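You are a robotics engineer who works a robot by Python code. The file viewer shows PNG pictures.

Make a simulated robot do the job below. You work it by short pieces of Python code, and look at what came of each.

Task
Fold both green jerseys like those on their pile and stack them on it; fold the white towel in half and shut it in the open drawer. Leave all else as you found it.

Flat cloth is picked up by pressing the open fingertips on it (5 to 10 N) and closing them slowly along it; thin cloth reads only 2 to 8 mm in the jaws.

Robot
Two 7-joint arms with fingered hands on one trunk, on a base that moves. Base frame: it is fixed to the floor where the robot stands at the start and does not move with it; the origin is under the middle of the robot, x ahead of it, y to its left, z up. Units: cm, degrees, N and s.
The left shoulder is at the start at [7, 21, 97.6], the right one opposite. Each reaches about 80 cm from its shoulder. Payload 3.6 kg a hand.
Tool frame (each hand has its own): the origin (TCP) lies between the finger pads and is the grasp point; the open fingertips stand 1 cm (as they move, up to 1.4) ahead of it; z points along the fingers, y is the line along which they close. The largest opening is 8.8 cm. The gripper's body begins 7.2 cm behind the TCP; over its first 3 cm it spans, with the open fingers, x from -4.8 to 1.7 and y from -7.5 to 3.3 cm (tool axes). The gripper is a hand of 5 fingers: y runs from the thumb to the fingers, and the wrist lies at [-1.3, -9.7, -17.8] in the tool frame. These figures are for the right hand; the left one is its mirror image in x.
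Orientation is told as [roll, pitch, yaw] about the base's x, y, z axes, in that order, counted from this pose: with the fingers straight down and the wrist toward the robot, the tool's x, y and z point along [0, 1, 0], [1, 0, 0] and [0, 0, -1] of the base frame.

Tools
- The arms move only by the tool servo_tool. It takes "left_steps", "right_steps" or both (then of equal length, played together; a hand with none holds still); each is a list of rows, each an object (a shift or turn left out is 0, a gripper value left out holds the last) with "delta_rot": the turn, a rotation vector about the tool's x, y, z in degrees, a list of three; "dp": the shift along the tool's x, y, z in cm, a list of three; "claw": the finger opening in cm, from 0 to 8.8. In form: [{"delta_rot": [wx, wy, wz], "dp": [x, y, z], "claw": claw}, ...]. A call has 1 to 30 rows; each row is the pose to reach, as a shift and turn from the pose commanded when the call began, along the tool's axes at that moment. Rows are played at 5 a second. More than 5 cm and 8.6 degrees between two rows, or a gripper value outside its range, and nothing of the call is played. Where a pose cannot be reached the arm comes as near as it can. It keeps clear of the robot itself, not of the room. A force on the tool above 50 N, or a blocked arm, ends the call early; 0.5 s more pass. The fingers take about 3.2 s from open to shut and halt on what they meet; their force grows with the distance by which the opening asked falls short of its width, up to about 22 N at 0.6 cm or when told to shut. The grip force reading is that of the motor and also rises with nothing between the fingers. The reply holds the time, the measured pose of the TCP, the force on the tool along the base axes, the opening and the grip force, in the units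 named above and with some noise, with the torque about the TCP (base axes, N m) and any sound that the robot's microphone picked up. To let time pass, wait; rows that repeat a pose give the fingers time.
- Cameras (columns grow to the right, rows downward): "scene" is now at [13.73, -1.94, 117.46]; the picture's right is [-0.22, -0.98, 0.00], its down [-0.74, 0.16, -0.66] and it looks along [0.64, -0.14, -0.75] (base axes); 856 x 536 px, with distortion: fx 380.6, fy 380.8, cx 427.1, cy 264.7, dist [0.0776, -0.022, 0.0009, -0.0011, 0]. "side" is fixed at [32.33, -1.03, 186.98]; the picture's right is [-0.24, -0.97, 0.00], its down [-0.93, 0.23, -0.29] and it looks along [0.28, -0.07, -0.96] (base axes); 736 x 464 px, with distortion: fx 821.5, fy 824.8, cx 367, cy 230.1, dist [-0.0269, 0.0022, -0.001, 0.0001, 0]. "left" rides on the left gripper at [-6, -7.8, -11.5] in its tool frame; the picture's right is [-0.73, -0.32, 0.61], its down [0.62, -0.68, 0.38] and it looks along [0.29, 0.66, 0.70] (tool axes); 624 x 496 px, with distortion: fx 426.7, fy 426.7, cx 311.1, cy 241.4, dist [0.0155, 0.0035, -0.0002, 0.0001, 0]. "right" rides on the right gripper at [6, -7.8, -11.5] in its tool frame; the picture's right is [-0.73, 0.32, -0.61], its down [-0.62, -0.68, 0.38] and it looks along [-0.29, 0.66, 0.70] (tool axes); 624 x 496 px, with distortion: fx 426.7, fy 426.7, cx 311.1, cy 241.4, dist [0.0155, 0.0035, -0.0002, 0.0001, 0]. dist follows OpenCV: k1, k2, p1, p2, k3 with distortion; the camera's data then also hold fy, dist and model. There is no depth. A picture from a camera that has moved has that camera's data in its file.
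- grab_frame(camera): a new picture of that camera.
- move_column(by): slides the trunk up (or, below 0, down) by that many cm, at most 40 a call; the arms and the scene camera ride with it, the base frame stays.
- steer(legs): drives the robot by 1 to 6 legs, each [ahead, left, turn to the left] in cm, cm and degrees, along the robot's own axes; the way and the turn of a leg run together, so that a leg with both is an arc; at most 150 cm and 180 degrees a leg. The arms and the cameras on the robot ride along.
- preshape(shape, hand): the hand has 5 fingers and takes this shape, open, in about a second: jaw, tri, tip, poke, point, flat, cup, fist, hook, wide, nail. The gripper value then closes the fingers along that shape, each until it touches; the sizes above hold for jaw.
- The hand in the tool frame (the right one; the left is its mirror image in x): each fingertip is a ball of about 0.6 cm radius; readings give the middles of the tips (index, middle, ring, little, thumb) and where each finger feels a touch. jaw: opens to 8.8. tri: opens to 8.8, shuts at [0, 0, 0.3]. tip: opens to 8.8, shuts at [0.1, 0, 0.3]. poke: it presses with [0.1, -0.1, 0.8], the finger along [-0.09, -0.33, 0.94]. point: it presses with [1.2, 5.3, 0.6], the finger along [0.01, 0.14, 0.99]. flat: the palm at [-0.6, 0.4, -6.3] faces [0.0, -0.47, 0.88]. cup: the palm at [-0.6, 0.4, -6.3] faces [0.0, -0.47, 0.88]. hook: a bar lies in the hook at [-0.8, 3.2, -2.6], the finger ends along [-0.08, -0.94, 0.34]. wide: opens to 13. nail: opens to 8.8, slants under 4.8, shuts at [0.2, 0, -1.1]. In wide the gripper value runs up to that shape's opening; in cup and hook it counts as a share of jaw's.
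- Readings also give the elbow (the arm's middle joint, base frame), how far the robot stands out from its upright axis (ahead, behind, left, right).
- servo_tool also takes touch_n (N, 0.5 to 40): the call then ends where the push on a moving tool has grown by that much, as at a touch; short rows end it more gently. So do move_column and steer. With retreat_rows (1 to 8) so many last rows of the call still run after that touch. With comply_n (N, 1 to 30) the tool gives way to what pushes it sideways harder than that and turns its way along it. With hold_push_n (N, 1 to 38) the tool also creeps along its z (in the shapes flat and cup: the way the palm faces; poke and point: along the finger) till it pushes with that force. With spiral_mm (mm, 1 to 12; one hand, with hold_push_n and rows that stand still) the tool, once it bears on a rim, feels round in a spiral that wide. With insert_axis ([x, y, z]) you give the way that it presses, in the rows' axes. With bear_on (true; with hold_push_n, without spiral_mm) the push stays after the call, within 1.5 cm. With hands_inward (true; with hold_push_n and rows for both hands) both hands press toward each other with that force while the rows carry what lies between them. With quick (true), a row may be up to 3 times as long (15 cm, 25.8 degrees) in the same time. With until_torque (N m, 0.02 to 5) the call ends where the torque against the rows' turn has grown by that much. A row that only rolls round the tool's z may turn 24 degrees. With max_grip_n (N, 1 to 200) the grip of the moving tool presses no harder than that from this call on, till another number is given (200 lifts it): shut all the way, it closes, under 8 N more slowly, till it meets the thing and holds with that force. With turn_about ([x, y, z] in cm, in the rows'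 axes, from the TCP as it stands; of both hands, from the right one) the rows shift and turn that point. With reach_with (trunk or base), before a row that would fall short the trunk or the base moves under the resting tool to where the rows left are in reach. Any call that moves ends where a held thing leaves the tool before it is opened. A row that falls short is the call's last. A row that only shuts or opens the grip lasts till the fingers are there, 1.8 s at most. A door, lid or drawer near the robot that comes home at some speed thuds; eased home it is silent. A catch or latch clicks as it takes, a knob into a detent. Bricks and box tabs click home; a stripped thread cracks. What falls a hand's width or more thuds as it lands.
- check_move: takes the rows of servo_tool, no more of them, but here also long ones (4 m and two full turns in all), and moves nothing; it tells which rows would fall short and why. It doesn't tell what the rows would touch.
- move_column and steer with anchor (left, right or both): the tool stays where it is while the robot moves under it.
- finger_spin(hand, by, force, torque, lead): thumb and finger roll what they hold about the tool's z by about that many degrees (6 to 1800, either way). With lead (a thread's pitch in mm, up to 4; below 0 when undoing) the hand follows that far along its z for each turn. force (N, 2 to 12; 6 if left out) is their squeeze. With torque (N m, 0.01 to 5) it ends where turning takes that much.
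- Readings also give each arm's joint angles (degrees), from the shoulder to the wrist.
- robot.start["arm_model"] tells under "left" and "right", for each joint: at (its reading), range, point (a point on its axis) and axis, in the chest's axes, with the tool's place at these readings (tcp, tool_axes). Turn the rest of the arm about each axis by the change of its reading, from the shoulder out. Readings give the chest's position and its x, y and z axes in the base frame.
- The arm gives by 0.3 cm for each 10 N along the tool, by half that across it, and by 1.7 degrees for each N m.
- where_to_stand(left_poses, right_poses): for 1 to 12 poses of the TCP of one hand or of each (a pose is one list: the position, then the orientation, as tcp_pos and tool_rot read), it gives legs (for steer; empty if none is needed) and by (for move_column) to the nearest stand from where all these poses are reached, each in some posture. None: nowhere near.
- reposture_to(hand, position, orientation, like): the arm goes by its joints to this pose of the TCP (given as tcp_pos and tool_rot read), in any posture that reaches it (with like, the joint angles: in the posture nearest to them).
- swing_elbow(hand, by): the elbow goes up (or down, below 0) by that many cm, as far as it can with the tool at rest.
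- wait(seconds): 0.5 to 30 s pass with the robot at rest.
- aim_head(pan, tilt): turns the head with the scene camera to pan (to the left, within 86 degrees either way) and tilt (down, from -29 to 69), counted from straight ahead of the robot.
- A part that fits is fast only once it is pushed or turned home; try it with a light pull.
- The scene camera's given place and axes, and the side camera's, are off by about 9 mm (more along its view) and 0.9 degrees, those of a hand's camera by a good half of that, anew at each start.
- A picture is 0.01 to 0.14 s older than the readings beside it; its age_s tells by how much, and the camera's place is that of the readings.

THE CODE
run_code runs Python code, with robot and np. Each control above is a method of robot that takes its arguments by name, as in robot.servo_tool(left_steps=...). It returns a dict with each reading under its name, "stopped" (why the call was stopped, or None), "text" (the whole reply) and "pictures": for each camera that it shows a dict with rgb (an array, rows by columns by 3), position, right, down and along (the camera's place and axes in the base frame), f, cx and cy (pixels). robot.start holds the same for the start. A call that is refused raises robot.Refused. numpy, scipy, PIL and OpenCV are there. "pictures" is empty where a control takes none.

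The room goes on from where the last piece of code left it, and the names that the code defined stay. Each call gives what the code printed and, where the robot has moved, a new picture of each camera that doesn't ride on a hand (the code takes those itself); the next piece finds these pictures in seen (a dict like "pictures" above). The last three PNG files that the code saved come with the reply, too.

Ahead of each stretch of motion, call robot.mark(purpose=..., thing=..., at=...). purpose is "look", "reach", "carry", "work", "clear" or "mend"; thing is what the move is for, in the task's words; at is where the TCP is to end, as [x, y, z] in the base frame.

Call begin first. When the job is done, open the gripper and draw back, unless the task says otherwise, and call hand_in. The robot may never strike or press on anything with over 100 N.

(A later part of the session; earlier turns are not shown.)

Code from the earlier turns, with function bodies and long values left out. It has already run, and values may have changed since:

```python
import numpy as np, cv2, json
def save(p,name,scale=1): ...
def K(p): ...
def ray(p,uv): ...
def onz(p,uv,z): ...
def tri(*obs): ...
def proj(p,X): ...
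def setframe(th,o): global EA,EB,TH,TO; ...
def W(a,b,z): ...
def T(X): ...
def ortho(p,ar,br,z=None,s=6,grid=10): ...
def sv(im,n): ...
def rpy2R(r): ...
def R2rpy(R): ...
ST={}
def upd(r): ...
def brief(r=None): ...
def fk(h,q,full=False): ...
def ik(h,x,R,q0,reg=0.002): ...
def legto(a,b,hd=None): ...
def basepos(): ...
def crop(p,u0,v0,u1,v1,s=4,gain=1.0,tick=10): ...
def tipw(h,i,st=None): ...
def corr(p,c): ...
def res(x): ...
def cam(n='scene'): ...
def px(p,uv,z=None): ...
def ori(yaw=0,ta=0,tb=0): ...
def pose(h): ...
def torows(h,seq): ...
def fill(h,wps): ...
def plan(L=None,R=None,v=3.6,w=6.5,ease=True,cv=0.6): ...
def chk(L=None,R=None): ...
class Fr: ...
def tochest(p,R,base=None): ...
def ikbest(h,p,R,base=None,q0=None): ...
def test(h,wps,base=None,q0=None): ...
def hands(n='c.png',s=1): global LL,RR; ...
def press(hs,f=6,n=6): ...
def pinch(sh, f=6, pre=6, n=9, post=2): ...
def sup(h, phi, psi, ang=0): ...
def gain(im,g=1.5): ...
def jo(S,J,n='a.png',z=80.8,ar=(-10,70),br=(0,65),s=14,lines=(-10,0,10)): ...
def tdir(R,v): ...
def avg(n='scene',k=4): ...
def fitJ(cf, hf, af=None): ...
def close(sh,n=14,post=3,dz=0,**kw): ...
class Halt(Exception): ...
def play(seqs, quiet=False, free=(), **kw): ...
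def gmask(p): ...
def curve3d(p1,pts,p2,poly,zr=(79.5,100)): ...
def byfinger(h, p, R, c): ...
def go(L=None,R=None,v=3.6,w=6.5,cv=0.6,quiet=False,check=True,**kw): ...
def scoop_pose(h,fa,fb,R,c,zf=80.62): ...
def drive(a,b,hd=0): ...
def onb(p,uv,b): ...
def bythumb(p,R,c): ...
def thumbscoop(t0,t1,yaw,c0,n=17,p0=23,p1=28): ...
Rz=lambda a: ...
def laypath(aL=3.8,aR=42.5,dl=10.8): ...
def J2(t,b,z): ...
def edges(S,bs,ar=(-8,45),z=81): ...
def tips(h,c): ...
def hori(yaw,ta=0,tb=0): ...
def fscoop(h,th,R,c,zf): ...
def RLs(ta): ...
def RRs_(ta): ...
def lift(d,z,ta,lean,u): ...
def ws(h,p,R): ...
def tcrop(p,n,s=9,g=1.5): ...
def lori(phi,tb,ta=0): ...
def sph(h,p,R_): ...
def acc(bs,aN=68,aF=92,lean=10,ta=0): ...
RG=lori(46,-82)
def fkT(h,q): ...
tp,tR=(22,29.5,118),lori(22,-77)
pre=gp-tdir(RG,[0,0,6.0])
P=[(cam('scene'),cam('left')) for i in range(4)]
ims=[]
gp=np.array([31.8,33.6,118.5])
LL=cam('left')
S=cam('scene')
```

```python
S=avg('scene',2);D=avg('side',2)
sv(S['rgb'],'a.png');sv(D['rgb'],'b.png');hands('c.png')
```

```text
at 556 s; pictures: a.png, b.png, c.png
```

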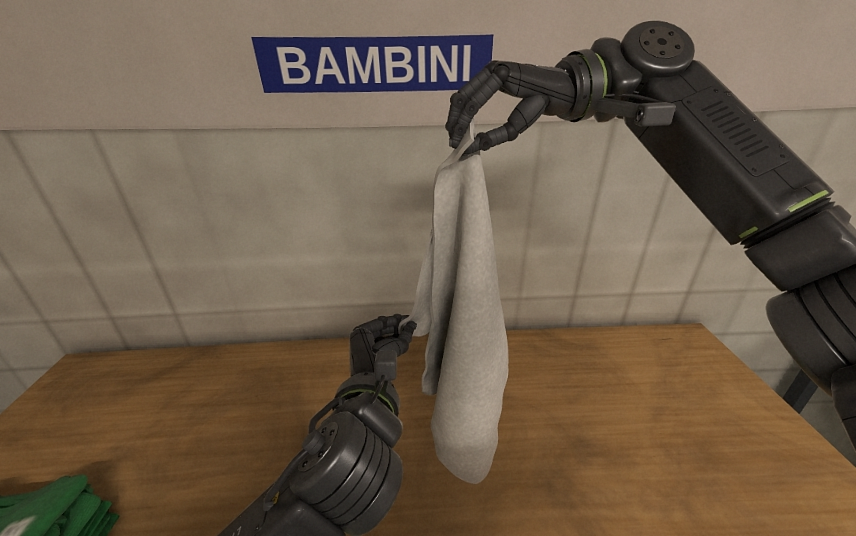

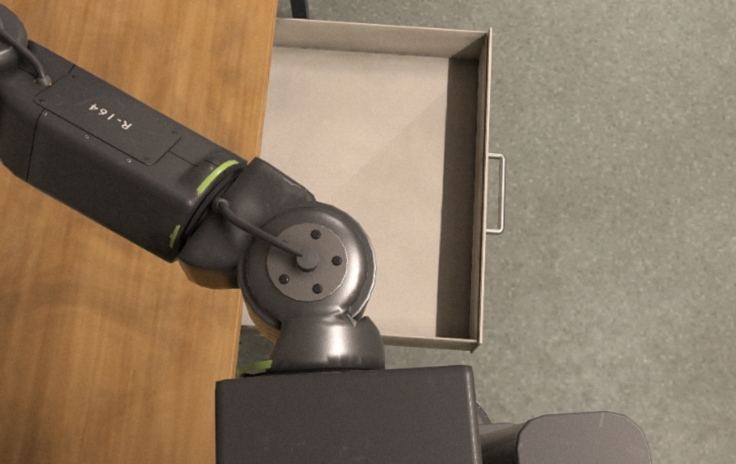

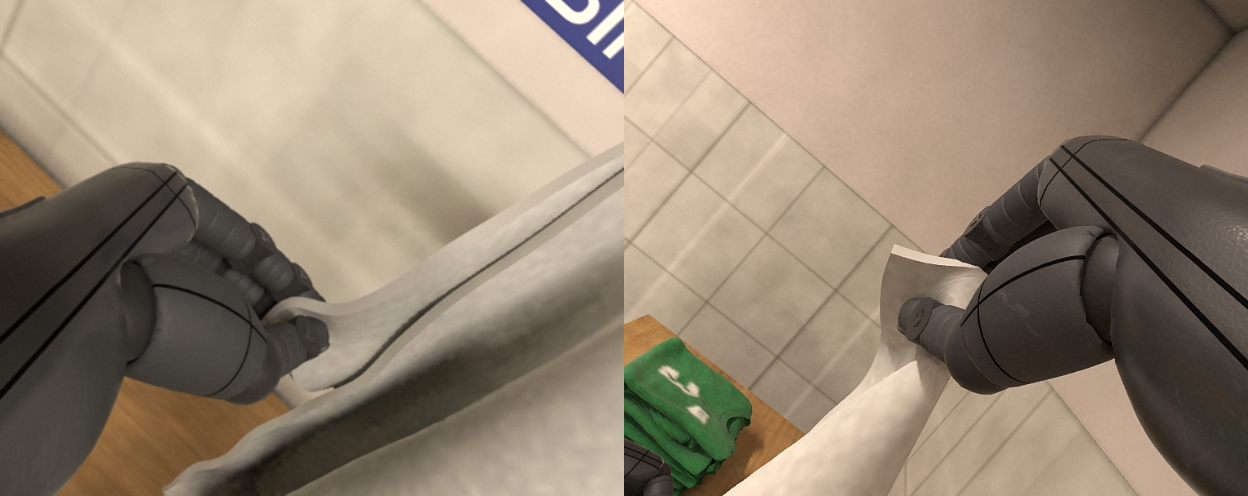

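```python
Lw=[((27,38,120),lori(25,-50)),((23.5,40.5,123.5),lori(-15,-32,12)),((24,39.5,125.5),lori(-52,-15,22)),((26,37.6,126),lori(-82,3,22))]
Rw=[((38.3,33,138.5),hori(100,43)),((37.5,26.5,134.5),hori(99,36)),((34,19.5,130),hori(98,28)),((29,14.3,126),hori(97,22))]
sq=plan(Lw,Rw,v=2.2,w=5)
print(len(sq['left']),[round(float(np.linalg.norm(a[0]-b[0])),1) for a,b in zip(sq['left'],sq['right'])])
test('left',Lw,q0=ST['left_joints'] if 'left_joints' in ST else [39.3, 13.3, -53.9, 119.1, -19.7, -71.1, 135.4])
test('right',Rw,q0=[94.2, 37.6, -55.1, 62.9, 147.1, -79.5, -52.6])
chk(Lw,Rw)
print([k for k in ST])
```

```text
32 [23.3, 23.2, 23.0, 22.9, 22.8, 22.6, 22.5, 22.3, 22.2, 22.1, 22.0, 22.0, 22.1, 22.2, 22.4, 22.5, 22.6, 22.7, 22.6, 22.6, 22.6, 22.6, 22.6, 22.6, 22.8, 22.9, 23.0, 23.0, 23.1, 23.2, 23.4, 23.5]
left [ 27  38 120] [ 77.  31. -69. 105.  42. -64. 111.] err 0.0 0.0 margin 17
left [ 23.5  40.5 123.5] [ 87.  32. -69.  82.  88. -51.  34.] err 0.0 0.0 margin 30
left [ 24.   39.5 125.5] [ 89.  27. -68.  68. 115. -58. -21.] err 0.0 0.0 margin 23
left [ 26.   37.6 126. ] [ 95.  23. -75.  63. 129. -66. -53.] err 0.0 0.0 margin 15
right [ 38.3  33.  138.5] [ 93.  41. -59.  69. 149. -77. -54.] err 0.0 0.0 margin 4
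right [ 37.5  26.5 134.5] [ 86.  50. -55.  93. 141. -69. -44.] err 0.0 0.0 margin 12
right [ 34.   19.5 130. ] [ 84.  53. -56. 113. 130. -61. -30.] err 0.0 0.0 margin 20
right [ 29.   14.3 126. ] [ 88.  49. -64. 125. 116. -53. -13.] err 0.0 0.0 margin 19
every row is in reach
left fingertips at the last pose, as now bent (base frame): [[36.9, 54.6, 126.0], [37.1, 55.8, 126.2], [36.7, 57.2, 126.2], [36.6, 58.5, 127.4], [36.0, 55.0, 126.0]]
right fingertips at the last pose, as now bent (base frame): [[30.9, 32.1, 125.8], [31.4, 33.0, 125.9], [32.1, 34.3, 126.0], [32.5, 35.4, 127.0], [32.0, 31.7, 125.8]]
['stopped', 'text', 't', 'left_tcp_pos', 'left_tool_rot', 'left_wrist_force', 'left_torque', 'left_finger_gap', 'left_gripper_force', 'left_shape', 'left_fingertips', 'left_joint angles', 'left_elbow', 'right_tcp_pos', 'right_tool_rot', 'right_wrist_force', 'right_torque', 'right_finger_gap', 'right_gripper_force', 'right_shape', 'right_fingertips', 'right_joint angles', 'right_elbow', 'trunk travel left (down, up)', 'robot x, y, heading', 'stands out', 'chest position', 'chest axes', 'head pan, tilt', "left joints allow a turn about the tool's z of", "right joints allow a turn about the tool's z of", 'left_mean force', 'right_mean force', 'stopped in row 18 (right hand)', 'left hand out of reach, approached as far as the arm can', 'right_still pressing with', 'left_still pressing with', 'stopped in row 12 (right hand)', 'stopped in row 3 (left hand)', 'right_touch', 'left_touch']
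at 556 s; pictures: scene, side
```

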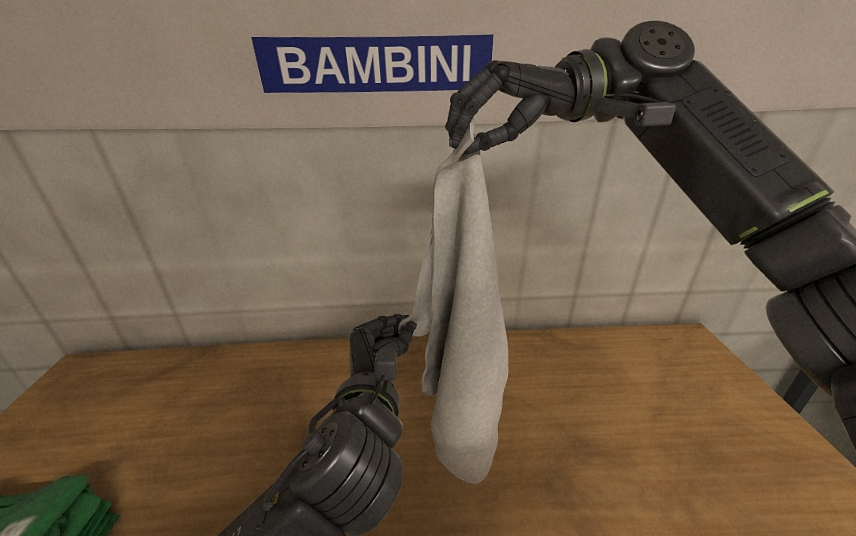

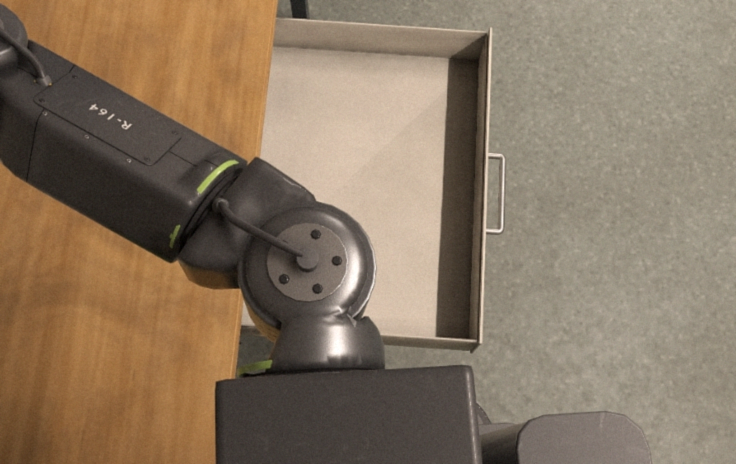

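```python
robot.mark(purpose='carry',thing='white towel',at=W(29,14.3,126).tolist())
go(Lw,Rw,v=2.2,w=5)
hands('c.png')
```

```text
t 564.5 stop None base [24.45, -3.39, 79.4] chest z 127.38
  left T [ 26.    37.62 126.04] rot [2.7, -21.8, -9.5] F [-1.1, 0.4, -0.3] gap 0.0 gf 22.0 q [87.3, 20.5, -59.1, 63.5, 114.8, -72.6, -47.8]
  right T [ 28.95  14.32 126.01] rot [0.1, -21.9, 169.4] F [-0.9, 0.9, -1.5] gap 0.53 gf 21.7 q [94.9, 50.4, -71.3, 125.8, 119.5, -48.6, -15.1]
  rows 32 err {'left': 0.04, 'right': 0.05}
at 565 s; pictures: scene, side, c.png
```

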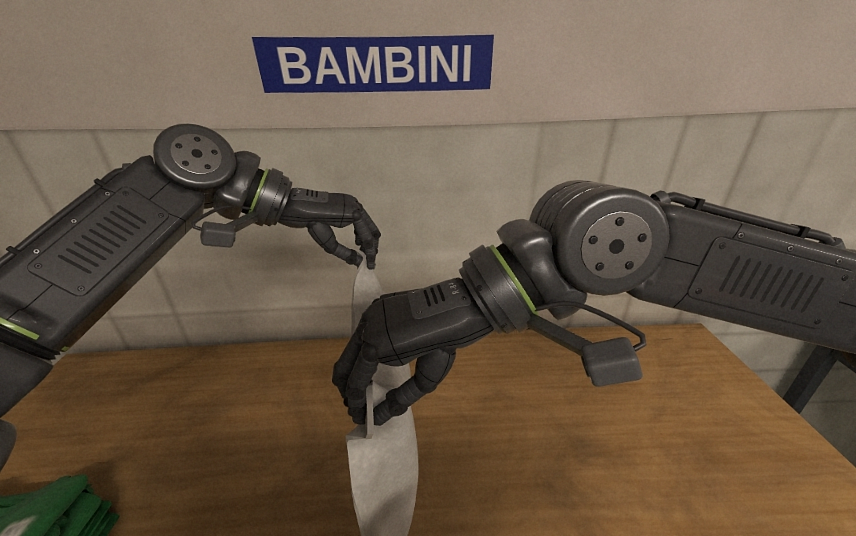

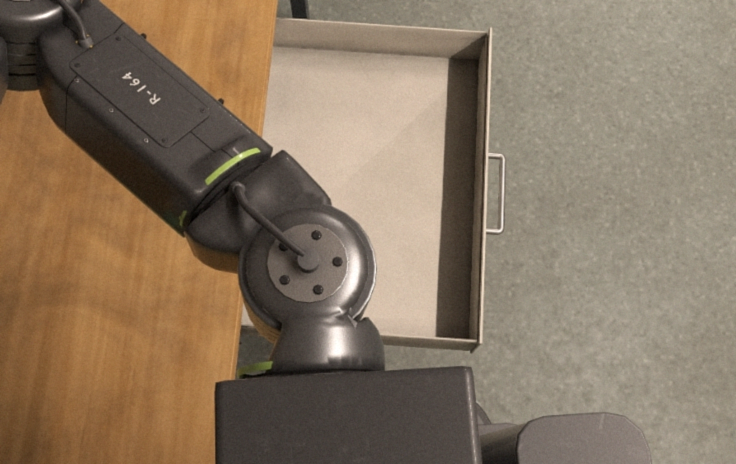

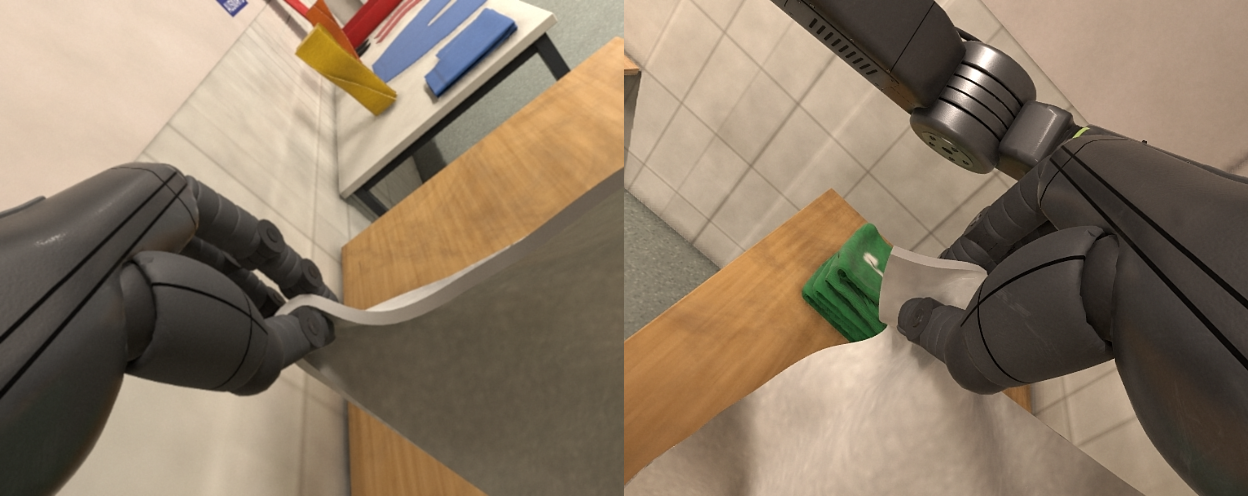

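```python
S=avg('scene',3);Lp=avg('left',2)
sv(crop(S,300,180,440,320,s=6,gain=1.5),'a.png');sv(crop(Lp,200,220,420,400,s=4,gain=1.6),'b.png')
r=upd(robot.wait(seconds=0.5));print(r['text'])
```

```text
t: 568.8
left_tcp_pos: [36.09, 55.06, 126.04]
left_tool_rot: [2.7, -21.8, -9.5]
left_wrist_force: [-1.2, -0.2, 0.0]
left_mean force: [-1.39, 0.3, -0.2]
left_torque: [-0.01, -0.04, 0.07]
left_finger_gap: 0.0
left_gripper_force: 22.1
left_shape: jaw
left_fingertips: [[-0.84, 0.75, 0.43], [0.98, 0.51, 0.21], [2.34, 0.08, -0.05], [3.61, 0.16, -1.09], [-0.28, -0.04, 0.02]]
left_joint angles: [87.3, 20.5, -59.0, 63.5, 114.8, -72.6, -47.7]
left_elbow: [2.3, 38.0, 127.5]
right_tcp_pos: [31.91, 31.96, 126.01]
right_tool_rot: [0.1, -21.9, 169.4]
right_wrist_force: [-0.7, 0.8, -1.4]
right_mean force: [-0.64, 0.99, -1.47]
right_torque: [-0.06, 0.06, 0.09]
right_finger_gap: 0.53
right_gripper_force: 21.6
right_shape: jaw
right_fingertips: [[0.12, 0.98, 0.38], [-0.84, 0.69, 0.11], [-2.4, 0.29, -0.07], [-3.43, 0.48, -0.93], [0.19, -0.07, 0.05]]
right_joint angles: [94.9, 50.5, -71.3, 125.8, 119.6, -48.6, -15.2]
right_elbow: [72.0, 16.8, 130.2]
trunk travel left (down, up): [-81.0, 13.0]
robot x, y, heading: [24.45, -3.39, 79.4]
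stands out: [65.0, 27.0, 37.0, 50.0]
chest position: [24.68, -2.99, 127.38]
chest axes: [[0.1829, 0.9831, -0.0033], [-0.9831, 0.1829, 0.0004], [0.001, 0.0032, 1.0]]
head pan, tilt: [-10.1, 30.0]
at 569 s; pictures: scene, side, a.png, b.png
```

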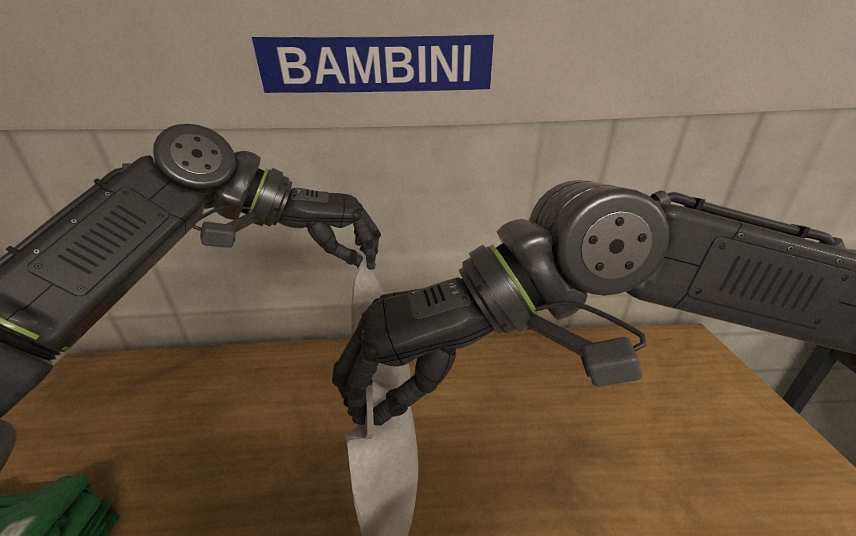

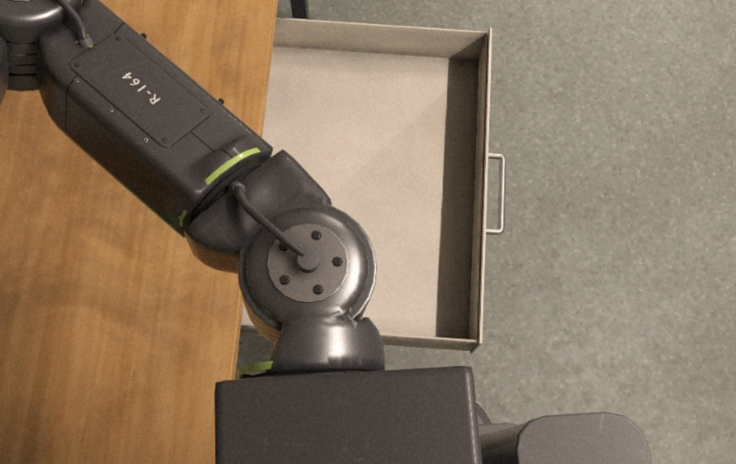

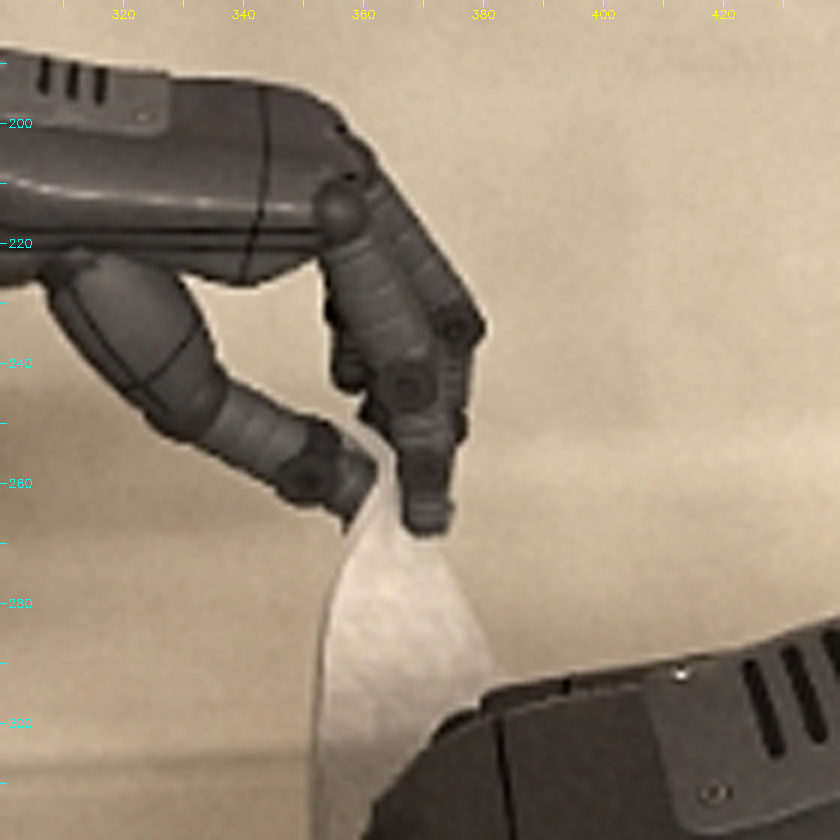

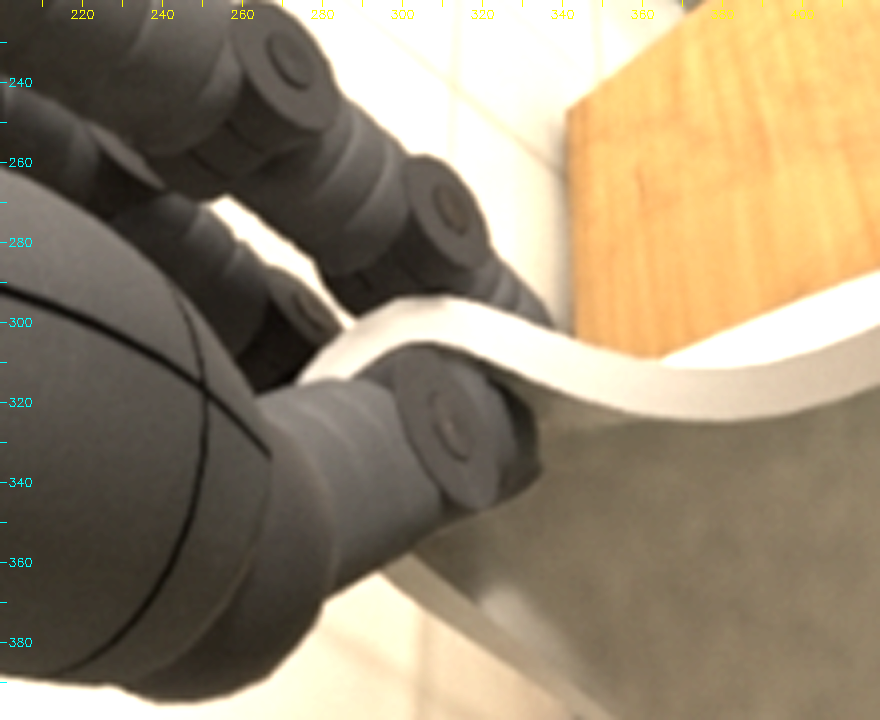

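```python
robot.mark(purpose='look',thing='white towel and drawer',at=W(*pose('right')[0]).tolist())
upd(robot.aim_head(pan=0,tilt=55))
S=avg('scene',2);sv(gain(S['rgb'],1.3) if 'gain' in globals() else S['rgb'],'a.png')
print(T(S['position']))
```

```text
[ 30.41  -7.92 146.5 ]
at 570 s; pictures: scene, side, a.png
```

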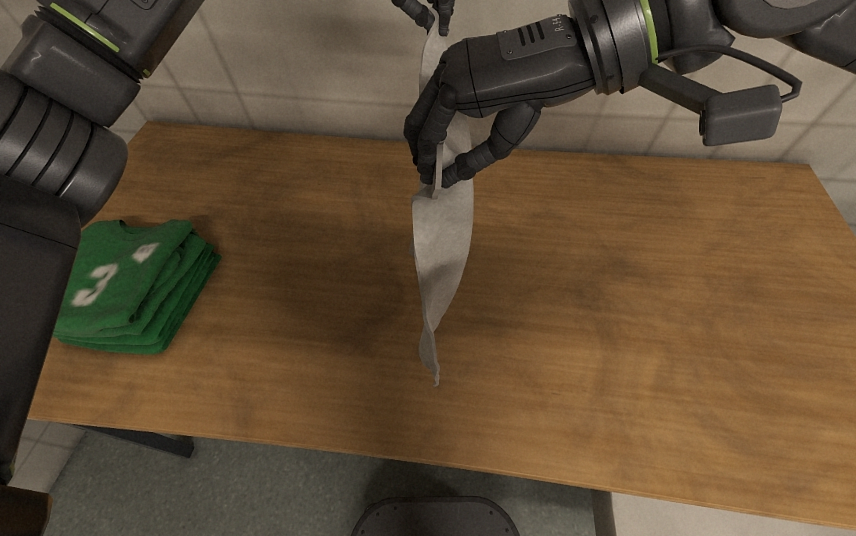

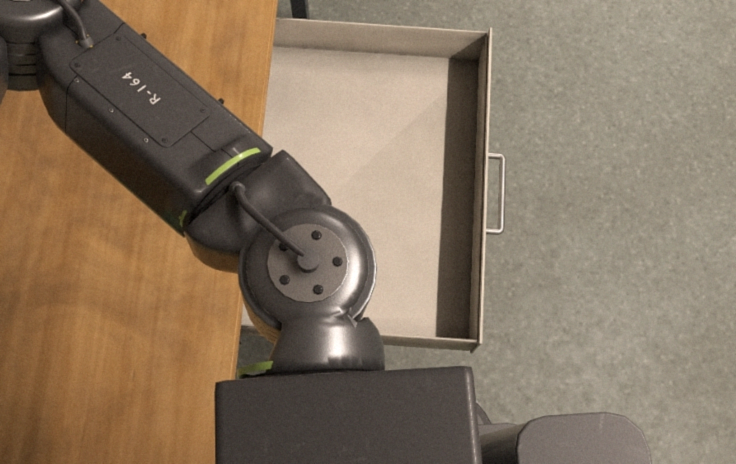

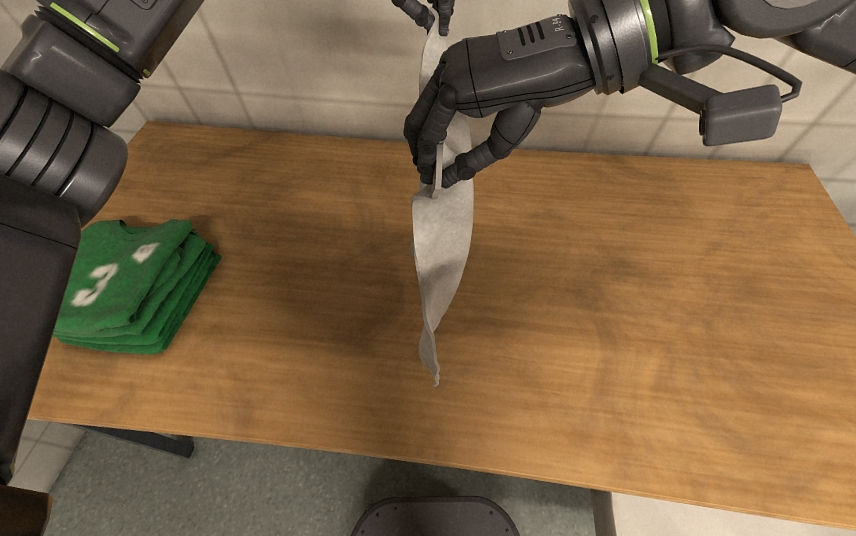

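```python
robot.mark(purpose='carry',thing='white towel',at=W(69,-22.8,126).tolist())
print(legto(33,-22,72.5-90))
drive(33,-22,-90);brief()
hands('c.png')
```

```text
[0.1, -0.74, -96.9]
base (array([ 32.75, -22.1 ]), np.float64(-91.2)) None
t 574.6 stop None base [24.59, -3.93, -18.7] chest z 127.38
  left T [ 92.58 -23.74 126.04] rot [2.7, -21.7, -107.5] F [-0.1, 1.2, -0.1] gap 0.0 gf 21.9 q [87.3, 20.5, -59.1, 63.5, 114.8, -72.6, -47.7]
  right T [ 69.1  -23.42 125.93] rot [0.1, -21.9, 71.3] F [1.0, 0.9, -1.7] gap 0.48 gf 22.2 q [94.7, 50.5, -71.3, 125.9, 119.5, -48.5, -15.2]
at 575 s; pictures: scene, side, c.png
```

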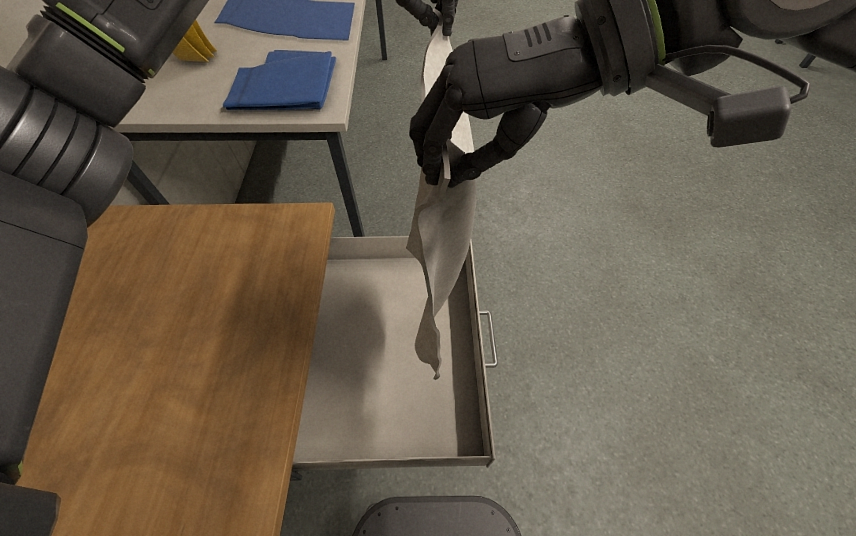

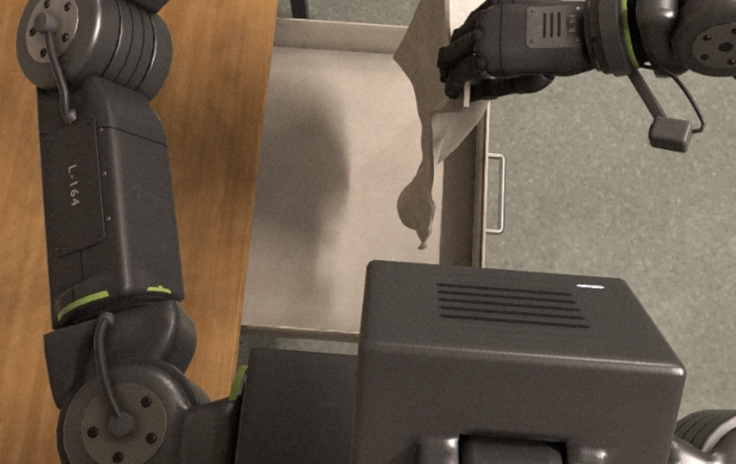

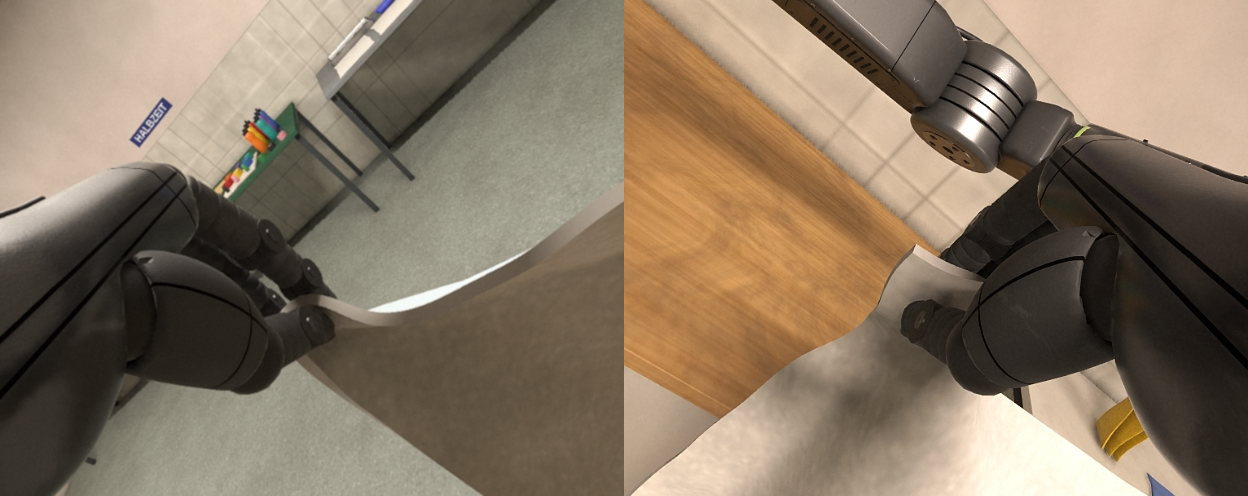

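```python
S=avg('scene',4);D=avg('side',4)
print(T(S['position']),T(D['position']))
sv(crop(S,280,220,520,490,s=4,gain=1.5),'a.png');sv(crop(D,220,0,540,360,s=3,gain=1.2),'b.png')
sv(ortho(S,(45,115),(-42,10),z=76.6,s=12,grid=5),'c.png')
```

```text
[ 46.88 -21.71 146.49] [ 39.14 -17.15 186.89]
at 577 s; pictures: a.png, b.png, c.png
```

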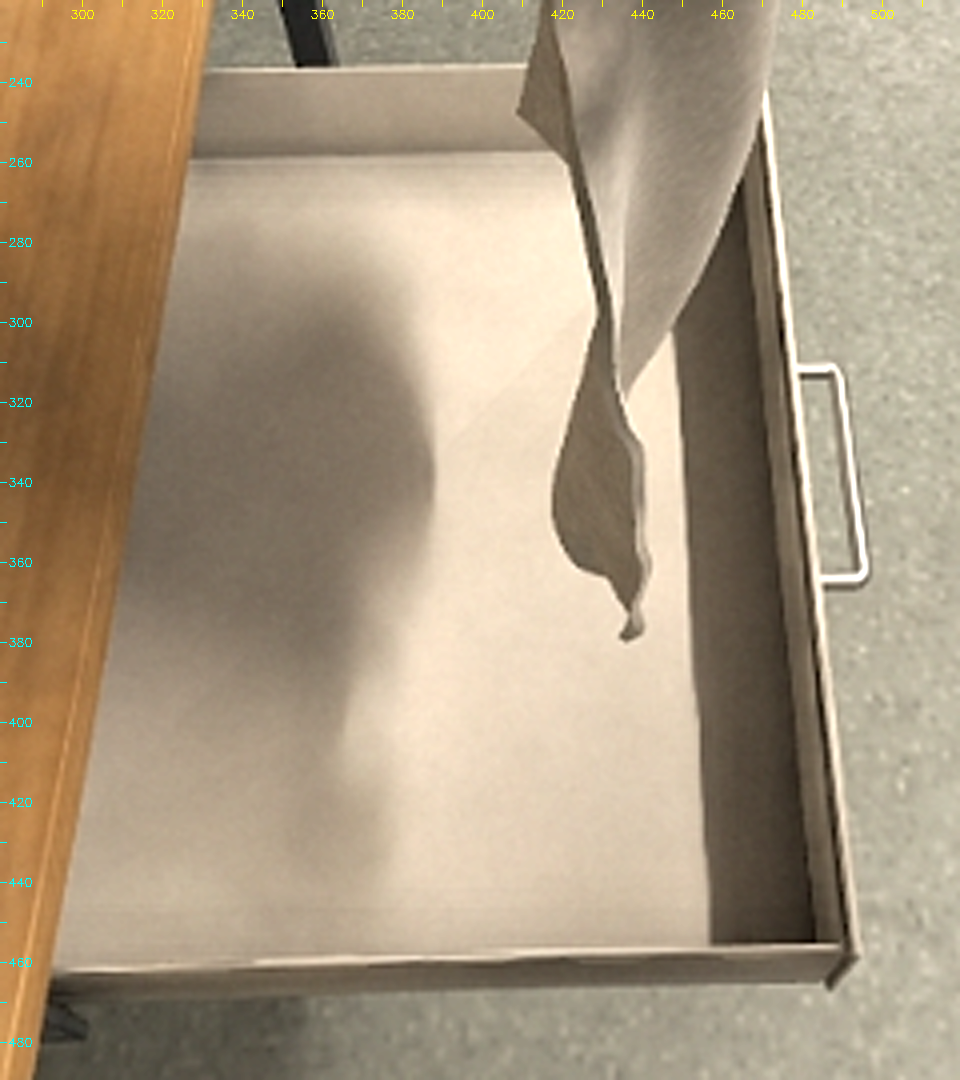

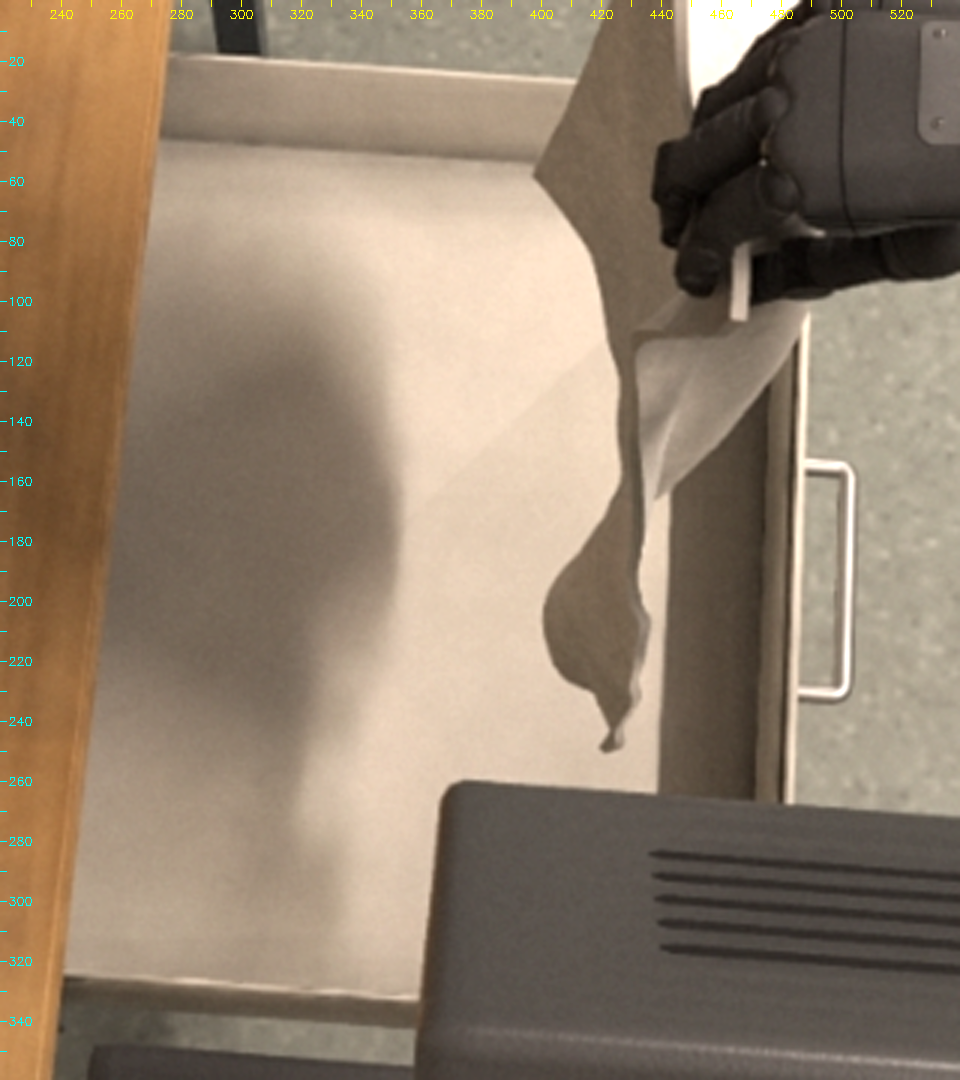

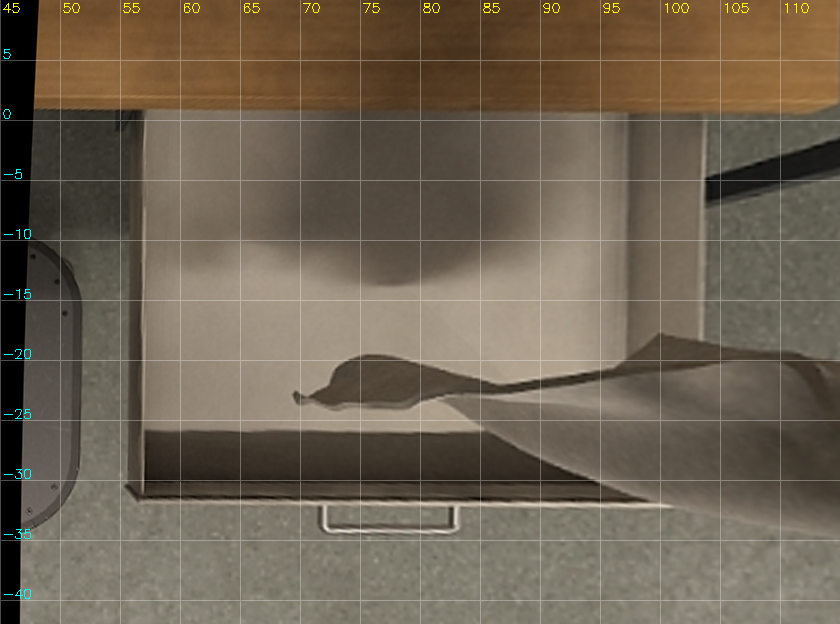

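```python
def ona(p,uv,a):
    o,v=ray(p,uv);o=T(o);v=np.array([v@EA,v@EB,v[2]]);return o+v*(a-o[0])/v[0]
for zr in (75.5,76.6,77.5):
    t=px(S,(370,236.6),zr);f=ona(S,(369,258.1),t[0])
    t2=px(D,(340,22),zr);f2=ona(D,(340,49.8),t2[0])
    print(zr,t,f,'|',t2,f2)
    print('  near rim',px(S,(400,458.5),zr),px(D,(300,328.5),zr),' front',px(S,(493,458.5),zr),px(S,(471,243),zr),px(D,(488.5,105),zr),px(D,(484,266),zr))
for nm,u,v in (('near corner',(436,379),(422,249.5)),('far corner',(409,247.5),(397.5,58)),('handle far',(488.5,312),(503,156)),('handle near',(495.5,363),(501,230.5))):
    X,e=tri((S,u),(D,v));print(nm,T(X),e)
print(px(S,(436,379),85),px(D,(422,249.5),85),px(S,(409,247.5),85),px(D,(397.5,58),85))
print('table edge',px(S,(331,225),80.1),px(S,(289,470),80.1),px(D,(276,5),80.1),px(D,(238,340),80.1))
```

```text
75.5 [104.44  -8.44  75.5 ] [104.44  -6.97  66.75] | [104.29  -9.24  75.5 ] [104.29  -8.99  66.83]
  near rim [ 57.06 -16.41  75.5 ] [57.15 -7.15 75.5 ]  front [ 56.67 -31.75  75.5 ] [101.62 -32.33  75.5 ] [ 91.95 -32.16  75.5 ] [ 67.49 -32.04  75.5 ]
76.6 [103.55  -8.65  76.6 ] [103.55  -7.2   67.99] | [103.65  -9.32  76.6 ] [103.65  -9.07  68.02]
  near rim [ 56.9  -16.49  76.6 ] [56.97 -7.25 76.6 ]  front [ 56.52 -31.6   76.6 ] [100.78 -32.17  76.6 ] [ 91.43 -32.01  76.6 ] [ 67.21 -31.89  76.6 ]
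77.5 [102.82  -8.82  77.5 ] [102.82  -7.38  69.  ] | [103.12  -9.38  77.5 ] [103.12  -9.14  68.99]
  near rim [ 56.78 -16.56  77.5 ] [56.83 -7.33 77.5 ]  front [ 56.39 -31.47  77.5 ] [100.08 -32.03  77.5 ] [ 91.01 -31.89  77.5 ] [ 66.98 -31.77  77.5 ]
near corner [ 66.4  -22.69  86.27] [0.0, 0.0]
far corner [ 93.89 -18.24  84.64] [0.02, 0.02]
handle far [ 86.19 -35.25  70.16] [0.01, 0.01]
handle near [ 73.51 -34.73  73.04] [0.03, 0.03]
[ 66.81 -22.71  85.  ] [ 66.74 -22.77  85.  ] [ 93.62 -18.28  85.  ] [ 93.69 -18.22  85.  ]
table edge [104.41  -0.24  80.1 ] [55.55  0.07 80.1 ] [103.81   0.05  80.1 ] [54.39  0.39 80.1 ]
at 577 s; pictures: none, as the robot has not moved
```

```python
ZF=68.2
def acc2(rows,aN=69.0,aF=92.7):
    # rows: b_near,b_far,z,ta_left,ta_right,lean
    return [((aF,bF,z),lori(-180,ln,tl)) for bN,bF,z,tl,tr,ln in rows],[((aN,bN,z),hori(0,tr)) for bN,bF,z,tl,tr,ln in rows]
rows=[(-27.5,-28.3,110.5,22,20,3),(-24,-24.5,106,22,16,4),(-13,-13,104,18,10,6),(-6,-6,95,12,5,8),(-2.6,-2.6,87.5,6,3,8),(-11,-11,79,-4,3,9),(-19,-19,74.5,-10,2,10),(-21.8,-21.8,70.3,-12,0,10)]
Lw,Rw=acc2(rows)
bs=(32.75,-22.1,-91.2,113.4)
test('left',Lw,base=bs,q0=ST['left_joint angles']);test('right',Rw,base=bs,q0=ST['right_joint angles'])
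```

```text
left [ 92.7 -28.3 110.5] [ 92.  16. -73.  58. 125. -64. -52.] err 0.0 0.0 margin 17
left [ 92.7 -24.5 106. ] [ 87.  23. -73.  65. 124. -62. -56.] err 0.0 0.0 margin 19
left [ 92.7 -13.  104. ] [ 89.  38. -79.  70. 130. -66. -65.] err 0.0 0.0 margin 15
left [92.7 -6.  95. ] [ 82.  44. -83.  70. 128. -64. -76.] err 0.0 0.0 margin 17
left [92.7 -2.6 87.5] [ 77.  44. -85.  66. 124. -63. -82.] err 0.0 0.0 margin 18
left [ 92.7 -11.   79. ] [ 71.  31. -87.  65. 106. -53. -70.] err 0.0 0.0 margin 28
left [ 92.7 -19.   74.5] [ 68.  16. -89.  55.  94. -51. -61.] err 0.0 0.0 margin 30
left [ 92.7 -21.8  70.3] [ 64.   6. -86.  41.  91. -50. -66.] err 0.0 0.0 margin 29
right [ 69.  -27.5 110.5] [ 87.  55. -66. 125. 123. -55. -23.] err 0.0 0.0 margin 19
right [ 69. -24. 106.] [ 88.  49. -74. 126. 112. -51. -17.] err 0.0 0.0 margin 18
right [ 69. -13. 104.] [ 96.  26. -84. 117.  99. -48.   0.] err 0.0 0.0 margin 27
right [69. -6. 95.] [ 89.  10. -92. 106.  84. -47.   6.] err 0.0 0.0 margin 33
right [69.  -2.6 87.5] [ 77.   3. -93.  97.  74. -48.   5.] err 0.0 0.0 margin 26
right [ 69. -11.  79.] [ 63.  18. -93. 103.  66. -46.  -5.] err 0.0 0.0 margin 35
right [ 69.  -19.   74.5] [ 54.  30. -89. 107.  67. -45. -18.] err 0.0 0.0 margin 36
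right [ 69.  -21.8  70.3] [ 48.  32. -87. 103.  66. -45. -26.] err 0.0 0.0 margin 36
at 577 s; pictures: none, as the robot has not moved
```

```python
robot.mark(purpose='work',thing='white towel: fold in half in the drawer',at=W(69,-13,104).tolist())
r=upd(robot.move_column(by=-14));brief()
assert not r['stopped']
go(Lw[:3],Rw[:3],v=1.5,w=4)
S=avg('scene',3);D=avg('side',3)
sv(crop(S,260,170,540,500,s=3,gain=1.5),'a.png');sv(crop(D,220,0,540,360,s=3,gain=1.2),'b.png');hands('c.png')
```

```text
t 579.7 stop None base [24.59, -3.93, -18.6] chest z 113.18
  left T [ 92.54 -23.65 112.08] rot [2.8, -21.8, -107.5] F [0.1, 1.5, 0.2] gap 0.0 gf 22.1 q [87.9, 20.5, -59.6, 63.3, 115.4, -72.5, -47.8]
  right T [ 69.05 -23.37 111.98] rot [0.1, -21.9, 71.4] F [0.7, 0.8, -0.7] gap 0.48 gf 22.2 q [95.4, 50.5, -71.6, 125.7, 120.1, -48.6, -15.4]
t 584.7 stop None base [24.59, -3.93, -18.6] chest z 113.36
  left T [ 92.73 -13.11 103.98] rot [5.8, -18.1, -107.4] F [0.5, 1.3, -0.4] gap 0.0 gf 22.1 q [79.7, 36.1, -62.4, 72.6, 117.5, -71.3, -58.4]
  right T [ 69.1  -13.04 103.91] rot [0.0, -10.0, 72.7] F [0.7, 0.7, -0.6] gap 0.24 gf 21.7 q [96.8, 26.7, -84.4, 118.6, 97.9, -47.6, 1.8]
  rows 17 err {'left': 0.12, 'right': 0.14}
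at 586 s; pictures: scene, side, a.png, b.png, c.png
```

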